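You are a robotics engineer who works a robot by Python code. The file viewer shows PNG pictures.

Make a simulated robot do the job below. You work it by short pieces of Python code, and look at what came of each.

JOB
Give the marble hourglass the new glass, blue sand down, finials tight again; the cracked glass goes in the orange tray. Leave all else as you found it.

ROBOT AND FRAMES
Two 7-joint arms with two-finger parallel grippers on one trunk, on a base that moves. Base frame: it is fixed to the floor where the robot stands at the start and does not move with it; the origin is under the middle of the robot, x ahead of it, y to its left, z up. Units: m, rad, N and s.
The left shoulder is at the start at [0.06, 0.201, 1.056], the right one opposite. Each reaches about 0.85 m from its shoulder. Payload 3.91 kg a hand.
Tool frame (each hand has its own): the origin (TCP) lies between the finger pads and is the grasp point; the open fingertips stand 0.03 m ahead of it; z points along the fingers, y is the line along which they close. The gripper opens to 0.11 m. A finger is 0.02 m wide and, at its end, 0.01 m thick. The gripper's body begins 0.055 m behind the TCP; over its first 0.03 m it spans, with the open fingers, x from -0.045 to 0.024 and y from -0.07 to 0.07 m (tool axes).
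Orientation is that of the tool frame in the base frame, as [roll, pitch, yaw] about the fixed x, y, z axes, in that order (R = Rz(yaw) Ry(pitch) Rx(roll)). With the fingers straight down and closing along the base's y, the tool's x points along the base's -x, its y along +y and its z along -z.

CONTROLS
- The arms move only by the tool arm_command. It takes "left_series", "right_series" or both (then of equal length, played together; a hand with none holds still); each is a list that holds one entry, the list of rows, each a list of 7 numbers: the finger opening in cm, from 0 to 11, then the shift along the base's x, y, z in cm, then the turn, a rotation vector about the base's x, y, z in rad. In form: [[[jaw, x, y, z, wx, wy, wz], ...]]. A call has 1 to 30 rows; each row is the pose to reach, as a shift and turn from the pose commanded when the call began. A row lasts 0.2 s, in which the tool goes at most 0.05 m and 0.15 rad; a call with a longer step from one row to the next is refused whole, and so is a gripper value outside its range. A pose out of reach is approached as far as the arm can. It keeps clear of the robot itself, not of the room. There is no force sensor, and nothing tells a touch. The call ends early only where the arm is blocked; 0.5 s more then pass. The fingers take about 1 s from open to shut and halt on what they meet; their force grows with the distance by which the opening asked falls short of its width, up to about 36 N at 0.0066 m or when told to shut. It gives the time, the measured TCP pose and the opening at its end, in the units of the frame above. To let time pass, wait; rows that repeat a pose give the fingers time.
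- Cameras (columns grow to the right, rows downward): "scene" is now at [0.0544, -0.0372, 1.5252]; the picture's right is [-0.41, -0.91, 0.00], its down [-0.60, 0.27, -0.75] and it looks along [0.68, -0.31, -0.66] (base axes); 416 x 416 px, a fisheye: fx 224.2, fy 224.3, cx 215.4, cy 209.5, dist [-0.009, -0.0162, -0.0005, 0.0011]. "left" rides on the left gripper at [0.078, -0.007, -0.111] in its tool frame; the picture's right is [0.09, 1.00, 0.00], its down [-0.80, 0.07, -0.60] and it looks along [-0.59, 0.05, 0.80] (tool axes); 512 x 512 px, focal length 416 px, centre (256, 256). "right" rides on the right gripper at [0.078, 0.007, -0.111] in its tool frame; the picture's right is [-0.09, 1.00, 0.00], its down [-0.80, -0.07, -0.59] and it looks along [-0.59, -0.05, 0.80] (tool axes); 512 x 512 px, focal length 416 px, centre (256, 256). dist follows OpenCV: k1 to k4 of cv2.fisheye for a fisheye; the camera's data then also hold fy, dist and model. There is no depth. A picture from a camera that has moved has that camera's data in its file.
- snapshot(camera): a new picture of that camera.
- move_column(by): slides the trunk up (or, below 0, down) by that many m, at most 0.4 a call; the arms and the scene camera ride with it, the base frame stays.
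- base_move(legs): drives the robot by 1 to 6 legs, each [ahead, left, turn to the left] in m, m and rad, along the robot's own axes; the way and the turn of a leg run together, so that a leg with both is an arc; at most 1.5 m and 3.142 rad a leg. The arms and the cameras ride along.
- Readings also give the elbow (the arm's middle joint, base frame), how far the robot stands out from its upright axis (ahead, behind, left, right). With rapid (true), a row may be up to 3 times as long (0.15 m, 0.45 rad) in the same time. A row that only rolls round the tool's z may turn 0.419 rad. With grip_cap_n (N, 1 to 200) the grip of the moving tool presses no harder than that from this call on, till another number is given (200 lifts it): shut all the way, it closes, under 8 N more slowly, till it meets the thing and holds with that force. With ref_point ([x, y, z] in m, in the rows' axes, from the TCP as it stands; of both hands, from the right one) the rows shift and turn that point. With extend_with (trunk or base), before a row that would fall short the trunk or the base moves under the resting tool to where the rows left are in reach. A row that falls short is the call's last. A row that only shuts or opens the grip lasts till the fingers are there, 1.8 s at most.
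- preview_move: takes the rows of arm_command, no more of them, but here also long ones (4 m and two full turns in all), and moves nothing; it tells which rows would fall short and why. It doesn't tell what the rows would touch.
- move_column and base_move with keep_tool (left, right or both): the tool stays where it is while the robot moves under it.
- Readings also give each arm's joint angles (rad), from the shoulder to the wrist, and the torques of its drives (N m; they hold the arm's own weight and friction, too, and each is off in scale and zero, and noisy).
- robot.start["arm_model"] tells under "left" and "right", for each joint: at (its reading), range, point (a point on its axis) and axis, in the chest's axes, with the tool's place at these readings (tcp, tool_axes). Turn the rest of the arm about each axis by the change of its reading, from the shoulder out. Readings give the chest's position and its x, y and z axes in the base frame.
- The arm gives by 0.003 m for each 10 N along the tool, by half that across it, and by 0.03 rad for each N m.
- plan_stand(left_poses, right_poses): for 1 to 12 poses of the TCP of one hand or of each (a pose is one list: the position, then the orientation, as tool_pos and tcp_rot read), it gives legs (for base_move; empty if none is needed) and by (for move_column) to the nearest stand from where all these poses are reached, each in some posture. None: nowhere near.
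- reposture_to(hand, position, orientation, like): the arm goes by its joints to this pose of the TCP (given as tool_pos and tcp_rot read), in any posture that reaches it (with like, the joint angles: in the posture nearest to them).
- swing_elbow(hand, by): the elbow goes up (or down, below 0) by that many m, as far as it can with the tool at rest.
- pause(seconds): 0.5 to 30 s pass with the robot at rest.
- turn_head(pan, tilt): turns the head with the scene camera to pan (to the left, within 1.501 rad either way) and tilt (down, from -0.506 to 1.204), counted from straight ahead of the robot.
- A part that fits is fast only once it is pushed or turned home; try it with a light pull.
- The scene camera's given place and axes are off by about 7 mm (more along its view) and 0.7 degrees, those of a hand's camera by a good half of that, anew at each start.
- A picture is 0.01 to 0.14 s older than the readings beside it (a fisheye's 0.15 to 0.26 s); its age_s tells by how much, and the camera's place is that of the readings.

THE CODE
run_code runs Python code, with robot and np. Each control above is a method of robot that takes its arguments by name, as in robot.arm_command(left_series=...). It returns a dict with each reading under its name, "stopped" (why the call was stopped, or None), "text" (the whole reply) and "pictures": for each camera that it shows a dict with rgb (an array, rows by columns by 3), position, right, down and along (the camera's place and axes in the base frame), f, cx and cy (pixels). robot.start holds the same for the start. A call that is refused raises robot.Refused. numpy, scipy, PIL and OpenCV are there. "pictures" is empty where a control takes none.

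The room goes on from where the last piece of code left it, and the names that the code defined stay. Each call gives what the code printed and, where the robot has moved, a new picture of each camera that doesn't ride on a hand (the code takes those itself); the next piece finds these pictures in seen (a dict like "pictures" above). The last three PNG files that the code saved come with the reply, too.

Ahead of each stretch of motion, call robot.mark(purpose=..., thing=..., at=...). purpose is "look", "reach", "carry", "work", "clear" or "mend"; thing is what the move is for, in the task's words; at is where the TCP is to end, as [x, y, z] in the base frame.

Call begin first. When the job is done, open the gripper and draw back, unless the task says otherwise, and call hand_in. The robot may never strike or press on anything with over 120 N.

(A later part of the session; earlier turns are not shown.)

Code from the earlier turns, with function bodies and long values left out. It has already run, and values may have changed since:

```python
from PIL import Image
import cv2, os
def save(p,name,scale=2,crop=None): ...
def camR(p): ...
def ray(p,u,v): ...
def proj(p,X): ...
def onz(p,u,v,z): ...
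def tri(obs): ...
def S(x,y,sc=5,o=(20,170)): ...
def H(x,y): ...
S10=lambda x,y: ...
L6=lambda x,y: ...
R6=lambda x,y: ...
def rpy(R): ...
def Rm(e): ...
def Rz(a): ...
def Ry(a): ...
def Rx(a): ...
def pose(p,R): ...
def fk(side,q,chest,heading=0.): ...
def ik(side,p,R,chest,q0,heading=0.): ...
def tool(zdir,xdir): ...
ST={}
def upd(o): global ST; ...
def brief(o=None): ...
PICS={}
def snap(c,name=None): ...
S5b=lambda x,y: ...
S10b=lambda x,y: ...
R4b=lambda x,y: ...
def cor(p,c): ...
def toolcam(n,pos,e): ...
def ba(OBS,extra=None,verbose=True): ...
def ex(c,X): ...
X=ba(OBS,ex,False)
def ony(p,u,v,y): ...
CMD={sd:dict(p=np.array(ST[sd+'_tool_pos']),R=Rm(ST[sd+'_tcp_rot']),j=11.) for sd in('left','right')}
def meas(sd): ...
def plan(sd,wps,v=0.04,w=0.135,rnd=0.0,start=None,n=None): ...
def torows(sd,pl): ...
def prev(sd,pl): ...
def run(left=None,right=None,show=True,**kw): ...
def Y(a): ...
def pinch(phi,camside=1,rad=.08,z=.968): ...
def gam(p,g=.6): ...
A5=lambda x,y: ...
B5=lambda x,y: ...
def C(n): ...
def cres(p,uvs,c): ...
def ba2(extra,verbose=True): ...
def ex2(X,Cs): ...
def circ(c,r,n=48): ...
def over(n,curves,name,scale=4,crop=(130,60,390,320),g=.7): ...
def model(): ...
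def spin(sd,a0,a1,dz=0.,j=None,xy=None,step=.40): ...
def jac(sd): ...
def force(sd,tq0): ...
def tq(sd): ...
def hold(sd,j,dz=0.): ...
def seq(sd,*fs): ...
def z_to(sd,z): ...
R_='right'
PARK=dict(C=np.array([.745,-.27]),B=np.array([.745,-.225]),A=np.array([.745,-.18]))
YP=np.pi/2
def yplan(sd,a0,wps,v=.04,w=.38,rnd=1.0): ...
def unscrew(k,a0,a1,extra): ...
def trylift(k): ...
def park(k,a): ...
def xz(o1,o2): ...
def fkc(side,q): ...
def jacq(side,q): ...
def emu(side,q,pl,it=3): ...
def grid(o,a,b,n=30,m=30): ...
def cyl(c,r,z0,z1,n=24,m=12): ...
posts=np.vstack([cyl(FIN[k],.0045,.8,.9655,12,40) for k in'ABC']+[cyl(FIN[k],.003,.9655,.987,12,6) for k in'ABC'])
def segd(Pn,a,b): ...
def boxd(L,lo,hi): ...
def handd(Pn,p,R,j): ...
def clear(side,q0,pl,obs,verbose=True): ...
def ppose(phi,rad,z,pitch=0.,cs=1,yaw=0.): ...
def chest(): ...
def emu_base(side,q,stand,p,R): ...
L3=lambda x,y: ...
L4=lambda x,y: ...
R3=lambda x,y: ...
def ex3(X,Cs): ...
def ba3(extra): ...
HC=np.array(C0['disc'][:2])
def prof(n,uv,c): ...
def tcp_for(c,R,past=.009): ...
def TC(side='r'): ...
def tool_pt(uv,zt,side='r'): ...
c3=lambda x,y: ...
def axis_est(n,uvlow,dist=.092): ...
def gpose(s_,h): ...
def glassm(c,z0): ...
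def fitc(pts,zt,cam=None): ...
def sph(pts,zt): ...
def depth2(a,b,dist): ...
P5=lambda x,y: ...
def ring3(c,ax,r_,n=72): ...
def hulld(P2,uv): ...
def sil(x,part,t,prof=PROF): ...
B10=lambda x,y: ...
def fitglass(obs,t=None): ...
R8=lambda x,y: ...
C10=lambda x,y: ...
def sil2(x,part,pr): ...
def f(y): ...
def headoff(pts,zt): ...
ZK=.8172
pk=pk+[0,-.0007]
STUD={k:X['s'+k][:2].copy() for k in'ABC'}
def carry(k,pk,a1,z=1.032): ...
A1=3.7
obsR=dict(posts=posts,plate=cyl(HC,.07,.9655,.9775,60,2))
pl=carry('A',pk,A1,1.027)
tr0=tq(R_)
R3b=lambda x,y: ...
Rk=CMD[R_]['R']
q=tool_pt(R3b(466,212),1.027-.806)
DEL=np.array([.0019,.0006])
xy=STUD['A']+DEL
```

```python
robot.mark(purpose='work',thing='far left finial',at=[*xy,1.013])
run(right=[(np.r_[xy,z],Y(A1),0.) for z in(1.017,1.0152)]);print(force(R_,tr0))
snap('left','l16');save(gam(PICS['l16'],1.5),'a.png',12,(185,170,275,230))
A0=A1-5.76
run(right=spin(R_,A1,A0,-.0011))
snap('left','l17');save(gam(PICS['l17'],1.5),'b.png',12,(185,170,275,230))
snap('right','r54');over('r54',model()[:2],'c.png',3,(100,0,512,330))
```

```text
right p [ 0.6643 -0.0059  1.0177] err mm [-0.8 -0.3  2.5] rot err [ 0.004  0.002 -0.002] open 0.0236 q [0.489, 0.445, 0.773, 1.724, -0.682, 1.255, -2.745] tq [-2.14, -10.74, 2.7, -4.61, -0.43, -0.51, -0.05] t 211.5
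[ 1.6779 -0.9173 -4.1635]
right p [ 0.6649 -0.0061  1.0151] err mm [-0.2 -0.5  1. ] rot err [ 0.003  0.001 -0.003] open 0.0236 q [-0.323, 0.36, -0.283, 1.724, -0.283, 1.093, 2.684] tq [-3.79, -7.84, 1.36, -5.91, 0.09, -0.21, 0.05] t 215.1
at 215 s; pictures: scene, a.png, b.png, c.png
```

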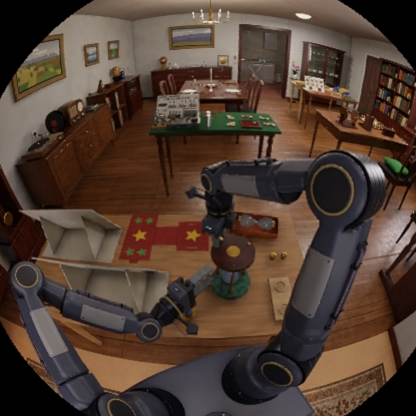

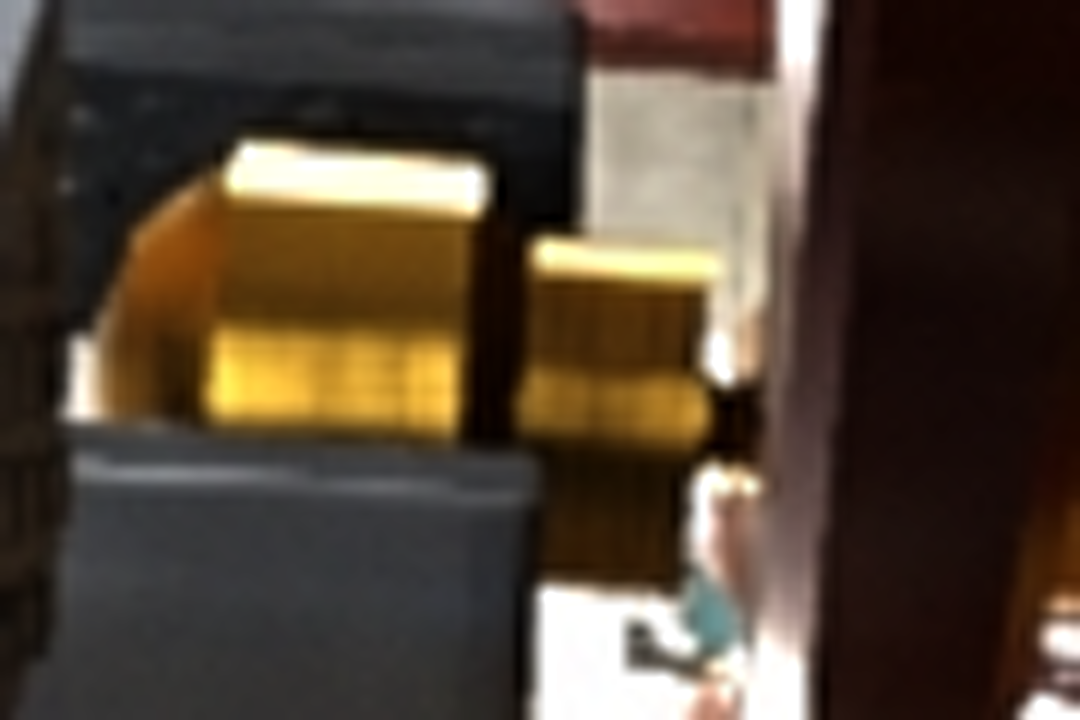

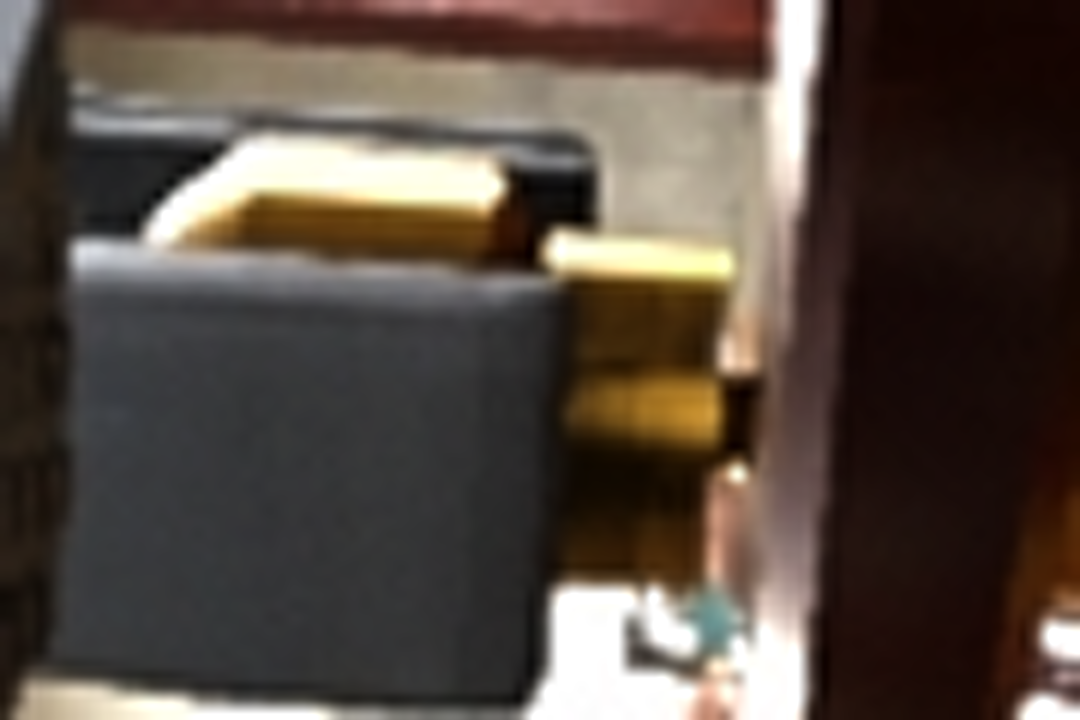

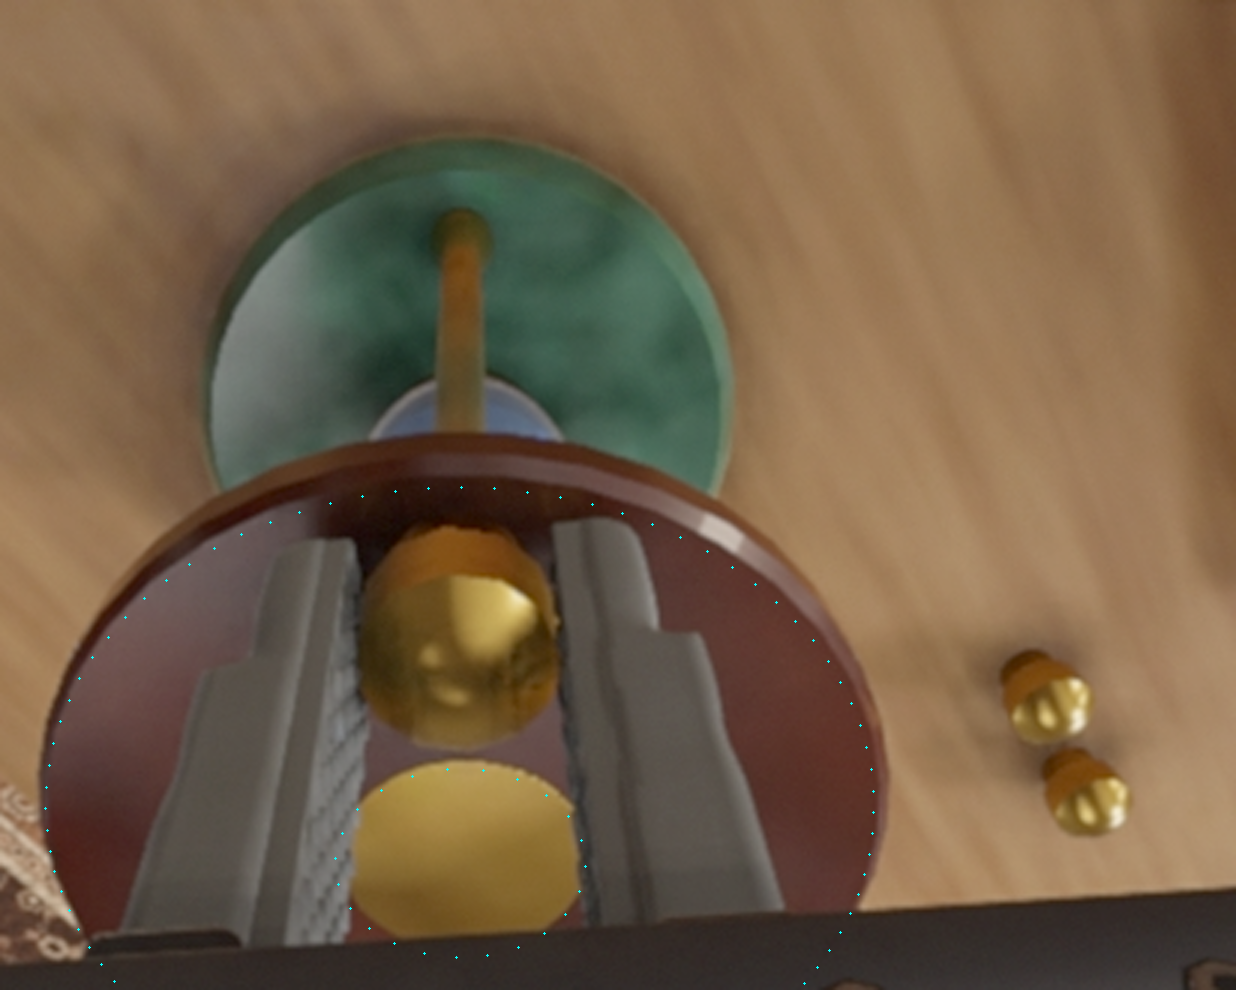

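```python
def regrip(a0,a1,z): return seq(R_,lambda:hold(R_,3.7),lambda:spin(R_,a0,a1,z_to(R_,z)),lambda:hold(R_,0.))
run(right=regrip(A0,A1,1.0152),show=False)
run(right=spin(R_,A1,A0,-.0011))
snap('left','l18');save(gam(PICS['l18'],1.5),'a.png',12,(185,170,275,230))
run(right=regrip(A0,A1,1.0143),show=False)
run(right=spin(R_,A1,A1-4.6,-.0009))
snap('left','l19');save(gam(PICS['l19'],1.5),'b.png',12,(185,170,275,230))
snap('right','r55');over('r55',model()[:2],'c.png',3,(100,0,512,330))
```

```text
right p [ 0.6647 -0.0057  1.0137] err mm [-0.4 -0.1 -0.4] rot err [-0.001  0.004  0.   ] open 0.0237 q [-0.323, 0.363, -0.283, 1.73, -0.283, 1.087, 2.683] tq [-4.23, -9.26, 2.07, -6.07, 0.26, -0.17, 0.06] t 224.0
right p [ 0.6646 -0.0049  1.013 ] err mm [-0.5  0.7 -0.4] rot err [-0.003 -0.001 -0.003] open 0.0237 q [-0.155, 0.351, -0.068, 1.733, -0.37, 1.103, 1.6] tq [-3.26, -10.08, 1.06, -6.99, -0.29, -0.23, -0.02] t 231.9
at 232 s; pictures: scene, a.png, b.png, c.png
```

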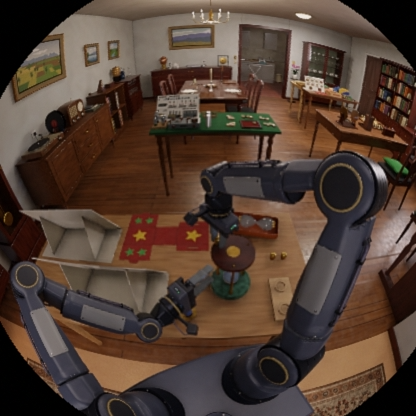

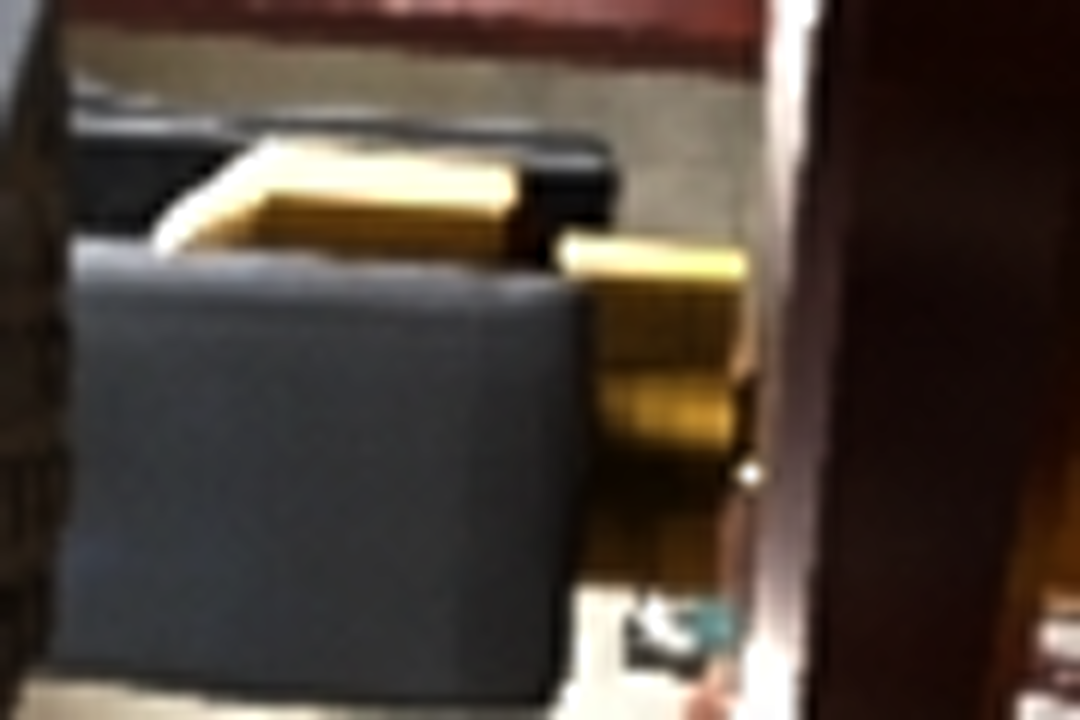

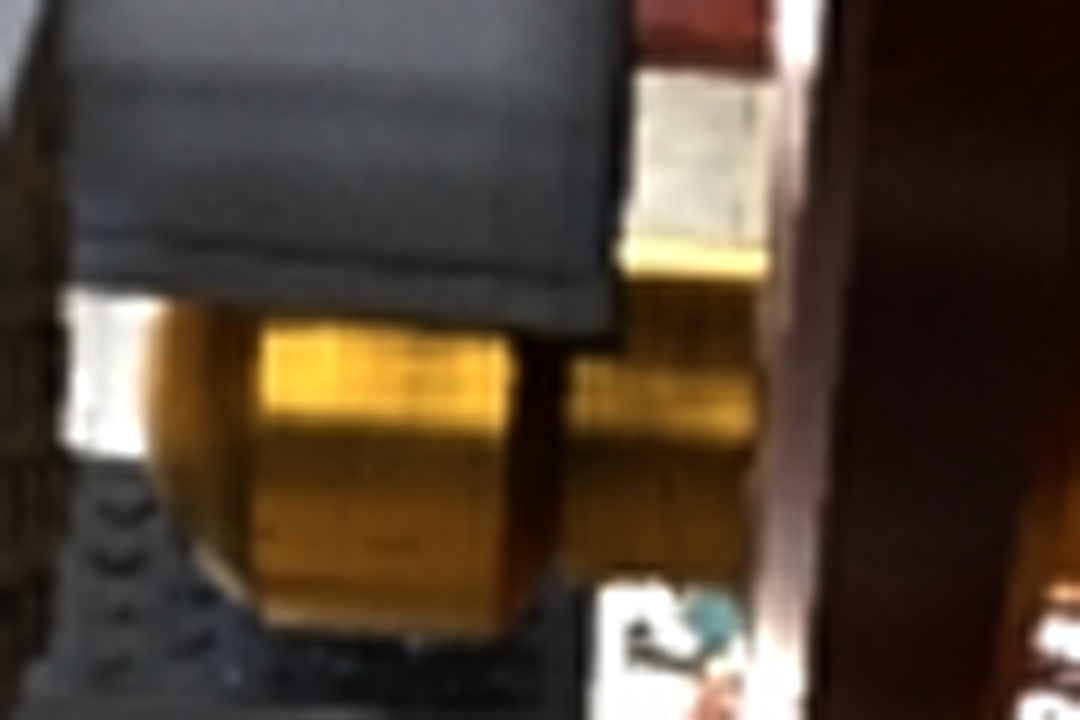

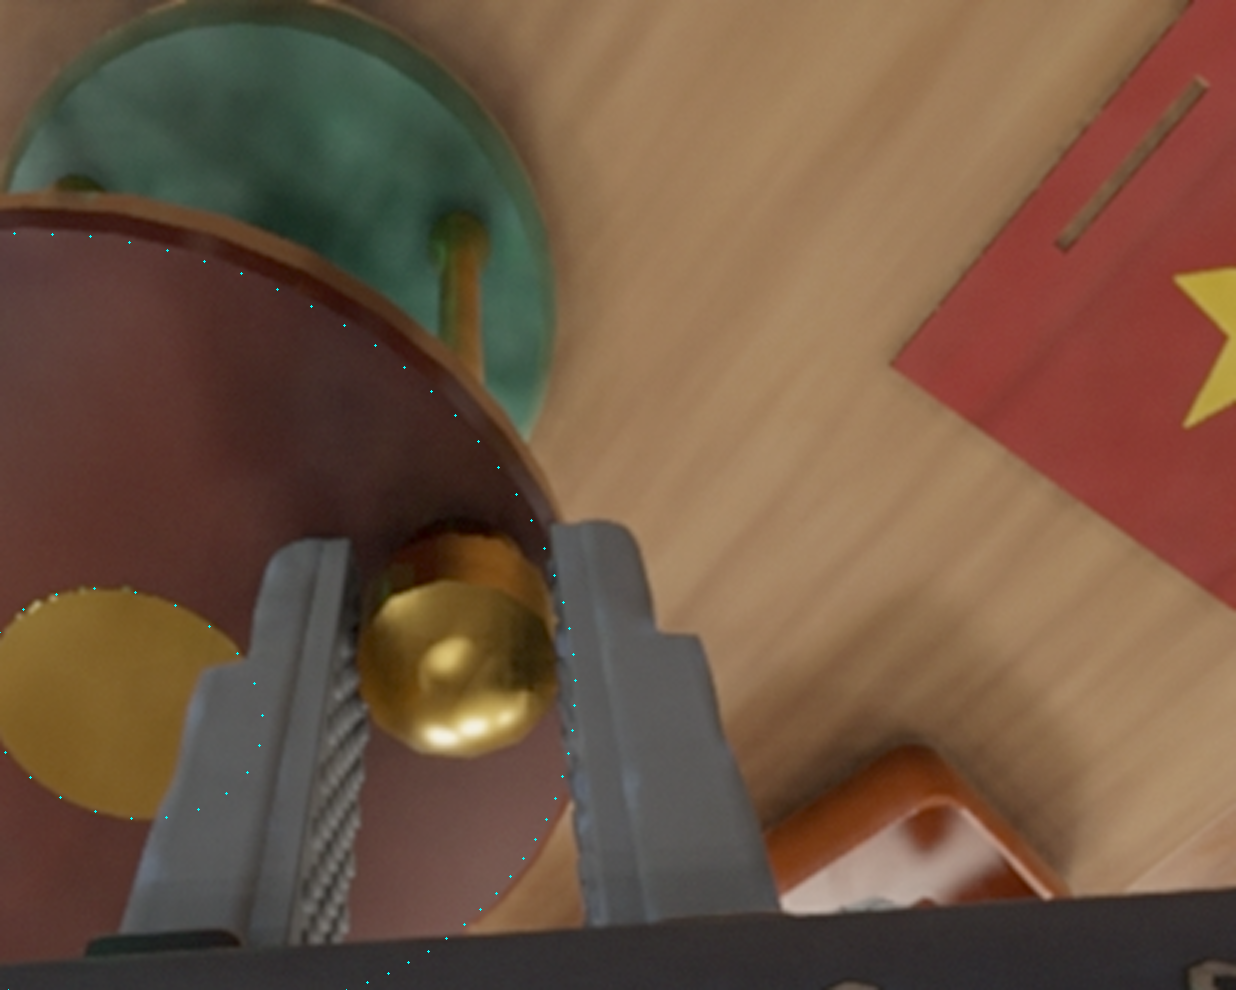

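```python
def t7(n=1):
    return ST['right_joint torques'][6]
def framepos(n):
    snap('left',n);return PICS[n]['rgb'].mean(2).astype(np.float32)
def shift(a,b,box):
    x0,y0,x1,y1=box;w=cv2.createHanningWindow((x1-x0,y1-y0),cv2.CV_32F)
    return np.round(cv2.phaseCorrelate(a[y0:y1,x0:x1].copy(),b[y0:y1,x0:x1].copy(),w)[0],2)
BOXC=(280,35,345,95)
ref=framepos('lref');a=A1-4.6
for da in(.65,.35,.3):
    run(right=spin(R_,a,a-da,-.0001) if da>.4 else [(CMD[R_]['p'],Y(a-da),0.)]);a-=da
    print('turns',(2*5.76+A1-a)/6.283,'t7',t7(),'post C shift',shift(ref,framepos('l20'),BOXC))
    if abs(t7())>.15:break
snap('right','r56');over('r56',model()[:2],'c.png',3,(100,0,512,330));save(gam(PICS['l20'],1.5),'b.png',12,(185,170,275,230))
```

```text
right p [ 0.665  -0.0048  1.0129] err mm [-0.1  0.8 -0.4] rot err [-0.003  0.002 -0.005] open 0.0237 q [-0.257, 0.356, -0.197, 1.733, -0.321, 1.091, 2.211] tq [-3.31, -9.97, 0.81, -5.73, -0.11, 0.1, 0.04] t 232.9
turns 2.669107114435779 t7 0.04 post C shift [-0.41  0.04]
right p [ 0.6647 -0.0039  1.0132] err mm [-0.4  1.7 -0.1] rot err [-0.002  0.001  0.001] open 0.0237 q [-0.311, 0.361, -0.269, 1.733, -0.293, 1.084, 2.531] tq [-2.97, -9.35, 0.6, -5.61, -0.12, 0.48, 0.07] t 233.4
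turns 2.7248129874263882 t7 0.07 post C shift [ 0.02 -0.36]
right p [ 0.6649 -0.004   1.0131] err mm [-0.2  1.6 -0.2] rot err [ 0.002  0.001 -0.002] open 0.0237 q [-0.361, 0.367, -0.332, 1.731, -0.267, 1.079, 2.81] tq [-3.26, -8.94, 0.42, -5.57, -0.12, 0.44, 0.05] t 234.1
turns 2.7725608785611966 t7 0.05 post C shift [ 0.14 -0.09]
at 234 s; pictures: scene, c.png, b.png
```

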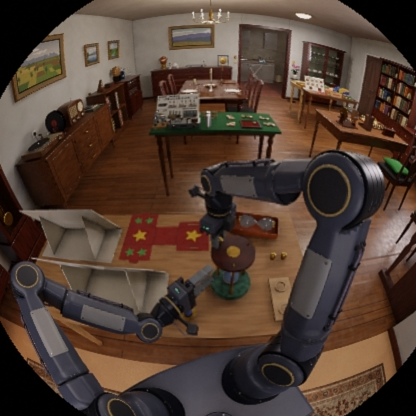

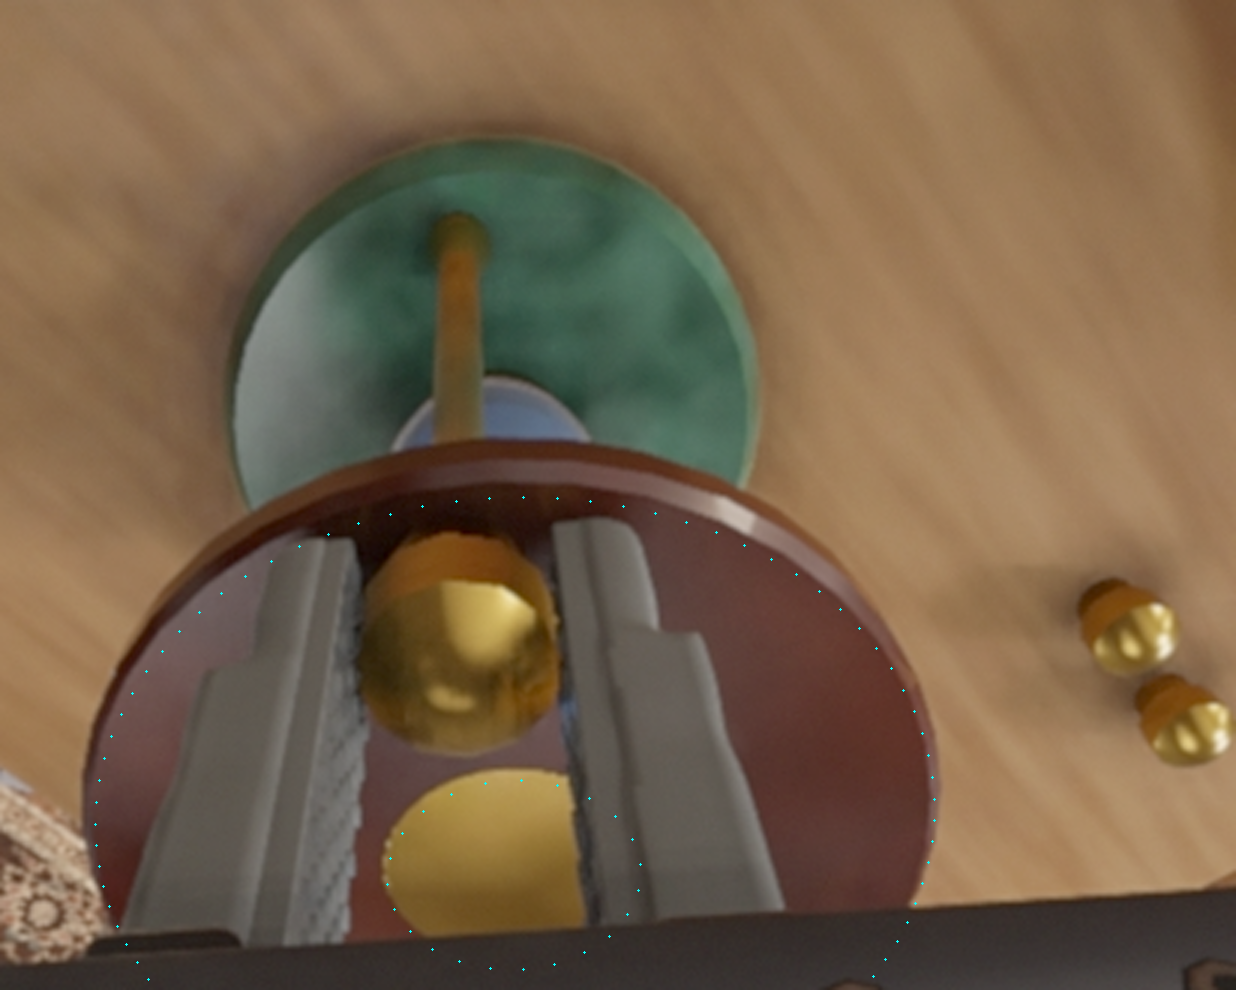

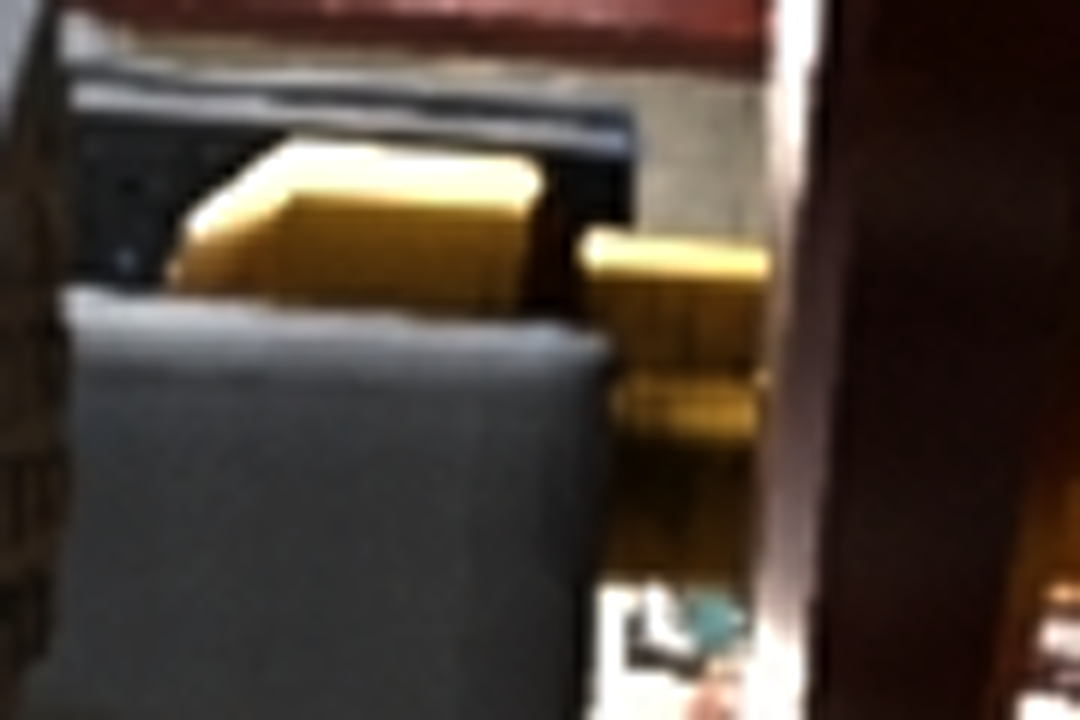

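```python
tot=2*5.76+A1-a
run(right=regrip(a,a+2.618,1.0130),show=False);a+=2.618
snap('right','r57')
for i in range(7):
    da=.3;run(right=[(CMD[R_]['p'],Y(a-da),0.)]);a-=da;tot+=da
    sh=shift(ref,framepos('l20'),BOXC);print('turns',tot/6.283,'t7',t7(),'post C shift',sh)
    if abs(t7())>.13 or abs(sh).max()>1.5:break
snap('right','r58');over('r57',model()[:2],'a.png',3,(100,0,512,330));over('r58',model()[:2],'c.png',3,(100,0,512,330))
```

```text
right p [ 0.665  -0.0044  1.0128] err mm [-0.1  1.2 -0.2] rot err [-0.003  0.001 -0.001] open 0.0237 q [-0.023, 0.354, 0.096, 1.731, -0.428, 1.124, 0.63] tq [-4.28, -10.55, 2.31, -5.37, 0.3, 0.07, 0.05] t 238.1
turns 2.820308769696005 t7 0.05 post C shift [  3.75 -15.95]
at 238 s; pictures: scene, a.png, c.png
```

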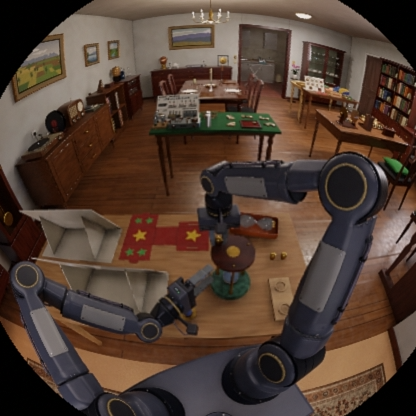

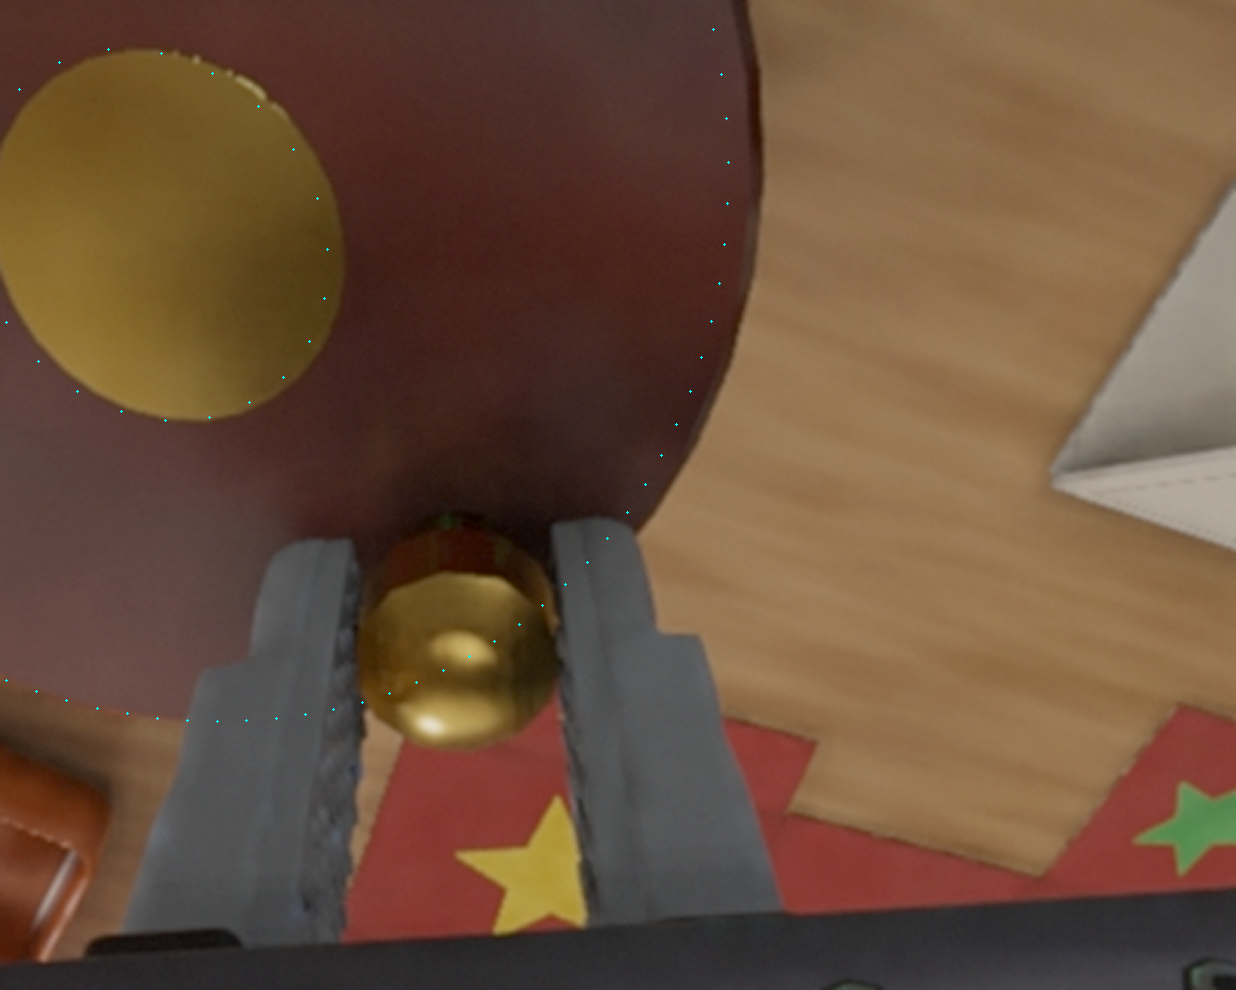

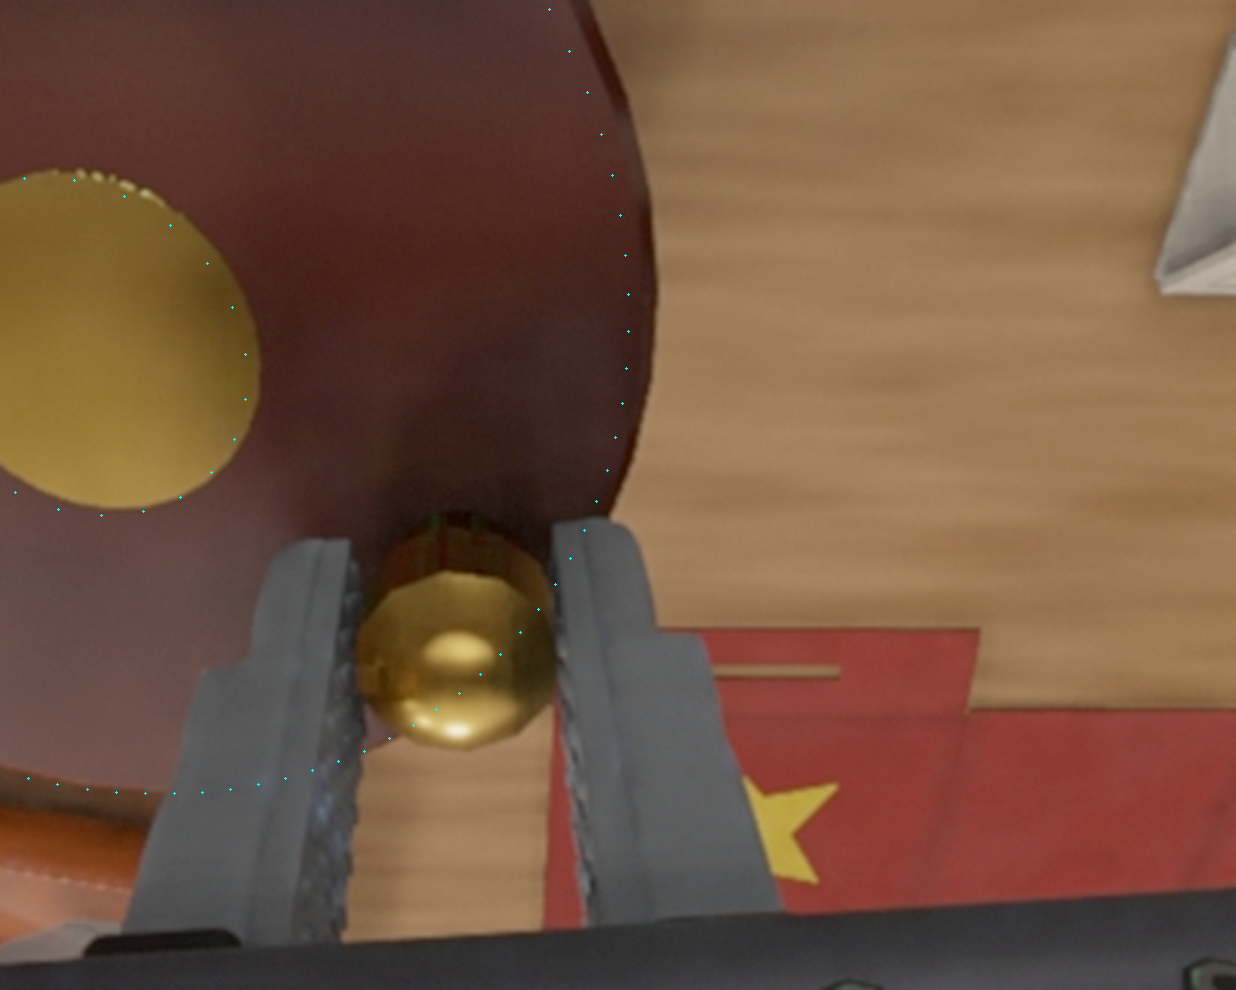

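```python
a_=PICS['lref']['rgb'].mean(2);b_=PICS['l20']['rgb'].mean(2);c_=PICS['l12']['rgb'].mean(2)
Image.fromarray(cv2.resize(np.dstack([c_,b_,b_]).astype(np.uint8)[0:280,200:512],None,fx=4,fy=4,interpolation=cv2.INTER_CUBIC)).save('b.png')
over('l20',[],'a.png',3,(100,0,512,330),1)
```

```text
at 238 s; pictures: b.png, a.png
```

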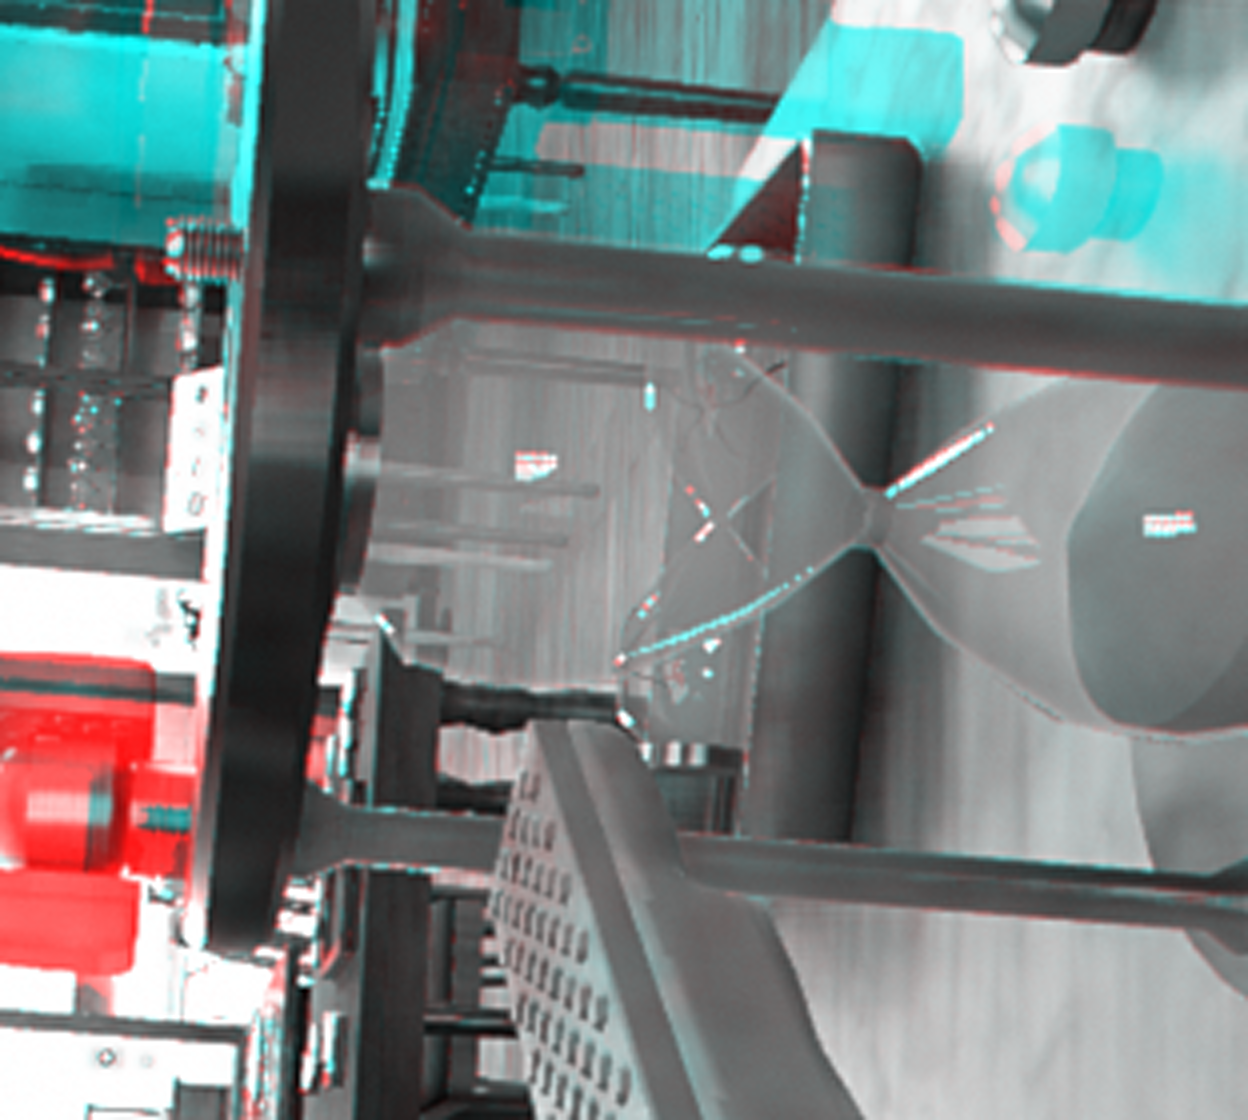

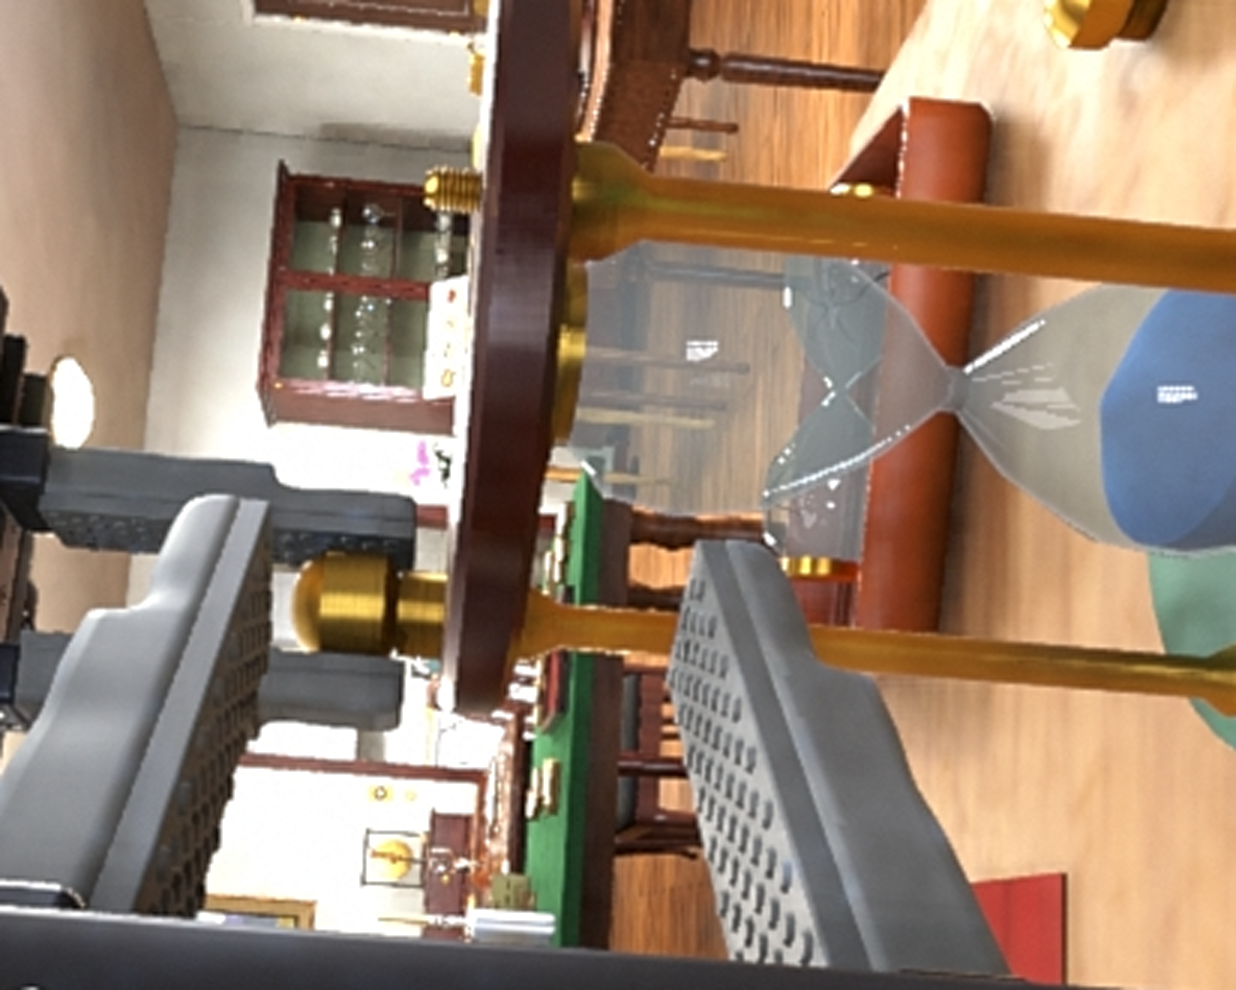

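```python
def shift(a,b,box=(290,45,380,92),m=25):
    x0,y0,x1,y1=box;r_=cv2.matchTemplate(b[y0-m:y1+m,x0-m:x1+m],a[y0:y1,x0:x1],cv2.TM_CCOEFF_NORMED);j,i=np.unravel_index(r_.argmax(),r_.shape)
    sub=lambda u,v,w:(u-w)/(2*(u-2*v+w))
    try: return np.round([i-m+sub(*r_[j,i-1:i+2]),j-m+sub(*r_[j-1:j+2,i])],2)
    except Exception: return np.array([i-m,j-m])
print(shift(ref,framepos('l20')))
for i in range(6):
    da=.3;run(right=[(CMD[R_]['p'],Y(a-da),0.)]);a-=da;tot+=da
    sh=shift(ref,framepos('l20'));print('turns',tot/6.283,'t7',t7(),'post C shift',sh)
    if abs(t7())>.13 or abs(sh).max()>1.8:break
snap('right','r59');over('r59',model()[:2],'c.png',3,(100,0,512,330))
```

```text
[-0.29  0.38]
right p [ 0.665  -0.0063  1.0138] err mm [-0.1 -0.7  0.8] rot err [-0.001  0.     0.   ] open 0.0237 q [-0.068, 0.353, 0.038, 1.731, -0.407, 1.117, 0.908] tq [-4.21, -10.25, 2.72, -5.45, 0.24, 0.12, 0.01] t 238.7
turns 2.868056660830813 t7 0.01 post C shift [-0.29  0.46]
right p [ 0.6649 -0.0064  1.0138] err mm [-0.2 -0.8  0.8] rot err [-0.002 -0.     0.   ] open 0.0237 q [-0.079, 0.353, 0.024, 1.731, -0.401, 1.114, 1.206] tq [-4.4, -10.24, 2.83, -5.47, 0.5, 0.0, 0.01] t 239.3
turns 2.9158045519656213 t7 0.01 post C shift [-0.3   0.49]
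right p [ 0.6649 -0.0065  1.0137] err mm [-0.2 -0.9  0.7] rot err [-0.003  0.001 -0.003] open 0.0237 q [-0.124, 0.353, -0.035, 1.731, -0.38, 1.107, 1.489] tq [-4.22, -10.17, 2.58, -5.47, 0.4, -0.03, -0.02] t 239.9
turns 2.9635524431004296 t7 -0.02 post C shift [-0.28  0.42]
right p [ 0.6647 -0.0066  1.0137] err mm [-0.4 -1.   0.7] rot err [0.001 0.003 0.001] open 0.0237 q [-0.171, 0.354, -0.094, 1.733, -0.358, 1.1, 1.766] tq [-4.27, -9.44, 2.55, -5.95, 0.47, 0.02, 0.12] t 240.5
turns 3.011300334235238 t7 0.12 post C shift [-0.36  0.52]
right p [ 0.6647 -0.0067  1.0137] err mm [-0.4 -1.1  0.7] rot err [-0.001  0.001  0.008] open 0.0237 q [-0.216, 0.356, -0.152, 1.731, -0.335, 1.093, 2.04] tq [-3.79, -9.62, 1.62, -7.03, 0.22, -0.5, 0.34] t 241.2
turns 3.0590482253700464 t7 0.34 post C shift [-0.2   0.71]
at 241 s; pictures: scene, c.png
```

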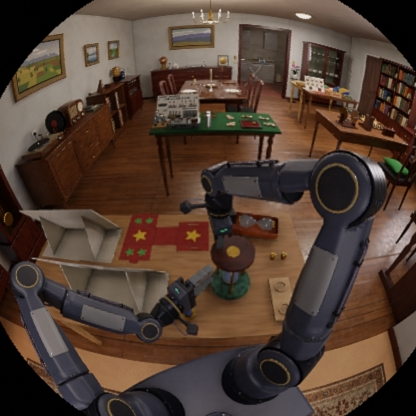

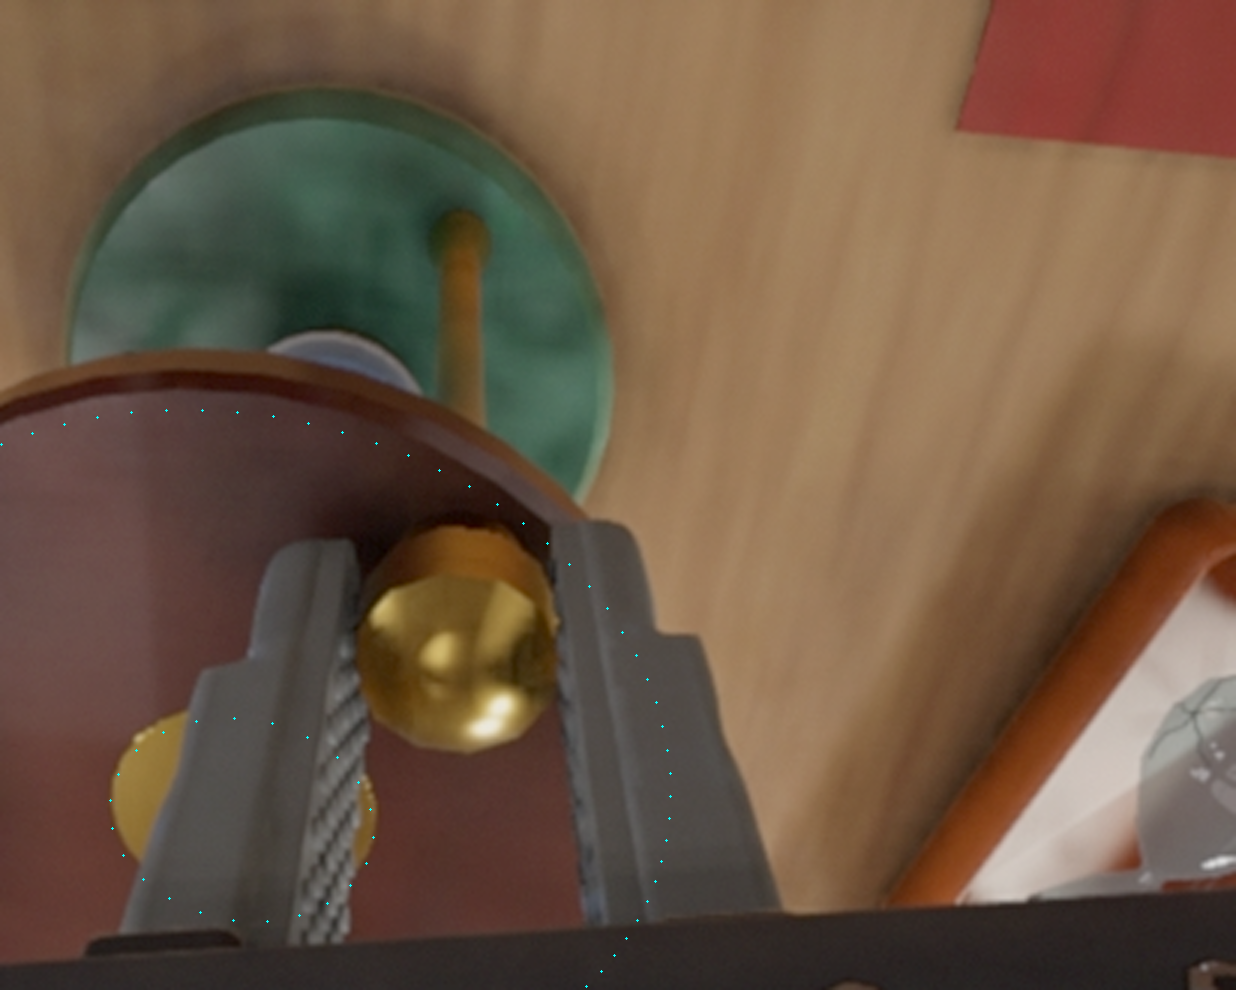

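```python
ims=[cv2.resize(gam(PICS[n],.55)['rgb'][165:255,208:298],None,fx=7,fy=7,interpolation=cv2.INTER_CUBIC) for n in('r58','r59')]
Image.fromarray(np.hstack(ims)).save('a.png')
```

```text
at 241 s; pictures: a.png
```

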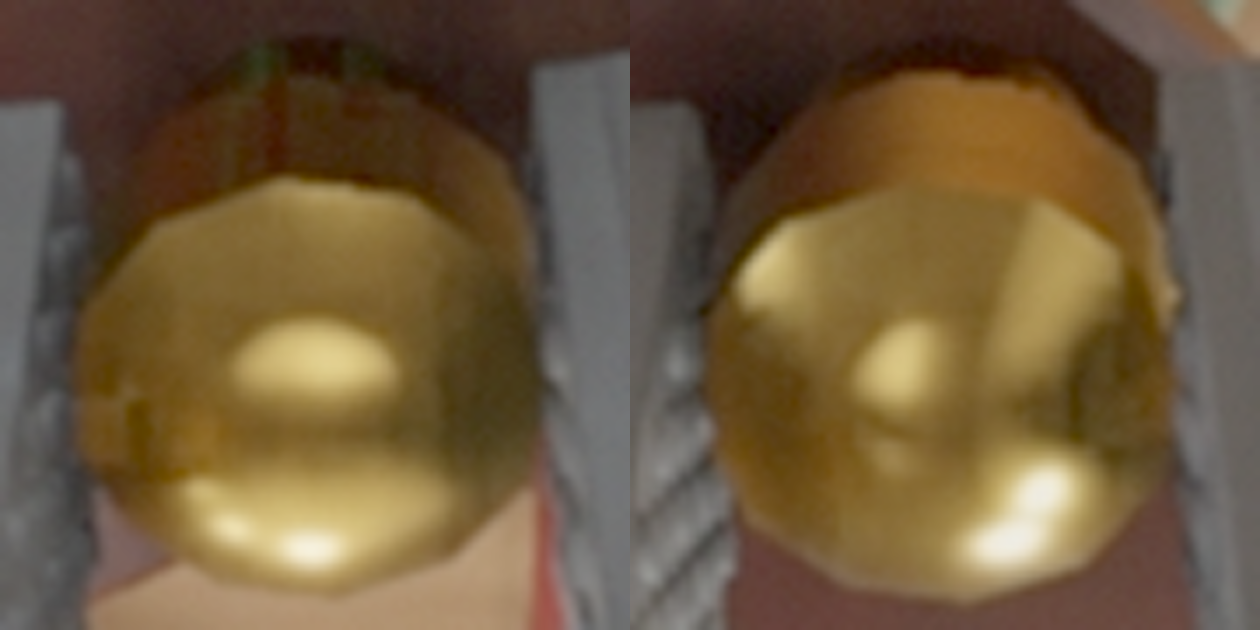

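```python
def finobs(k): return cyl(STUD[k],.0125,.9775,1.008,16,5)
obsR['fin']=finobs('A');obsR['glass']=cyl(HC,.028,.8,.96)
def fetch(k,a):
    c=CMD[R_]
    pl=yplan(R_,a,[(c['p']+[0,0,.04],a+.25,None),([.72,-.15,1.055],a+(YP-a)*.45,None),([.745,PARK[k][1],.96],YP-.5,None),([*PARK[k],.862],YP,4.0)],w=.147,v=.04,rnd=.8)
    res,_,_=clear(R_,ST['right_joint angles'],pl[2:],obsR)
    return pl
robot.mark(purpose='clear',thing='far left finial',at=[*xy,1.055])
run(right=hold(R_,3.8))
robot.mark(purpose='reach',thing='far right finial',at=[*PARK['B'],ZK])
pl=fetch('B',a);run(right=pl)
snap('right','r60');over('r60',[],'a.png',3,(100,0,512,330));snap('left','l21');over('l21',[],'b.png',3,(100,0,512,330),1)
```

```text
right p [ 0.6655 -0.0061  1.014 ] err mm [ 0.4 -0.5  1. ] rot err [ 0.001  0.002 -0.001] open 0.0377 q [-0.216, 0.358, -0.154, 1.728, -0.333, 1.094, 2.047] tq [-3.38, -9.59, 1.51, -5.81, 0.08, 0.02, 0.04] t 241.9
{'posts': (np.float64(0.037), 'fing', 3), 'plate': (np.float64(0.045), 'fing', 0), 'fin': (np.float64(0.016), 'fing', 0), 'glass': (np.float64(0.063), 'fing', 0)} jm (np.float64(0.75), 6, 6) err 0.0 n 20 q [ 0.62  0.57  0.08  1.61 -0.47  0.81 -1.39] elbow [ 0.523 -0.266  1.282]
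right p [ 0.7451 -0.2253  0.8611] err mm [ 0.1 -0.3 -0.9] rot err [ 0.003 -0.001 -0.002] open 0.0396 q [0.67, 0.576, 0.147, 1.625, -0.515, 0.81, -1.358] tq [-3.75, -15.25, 1.86, -4.23, 0.01, 0.0, 0.04] t 246.9
at 247 s; pictures: scene, a.png, b.png
```

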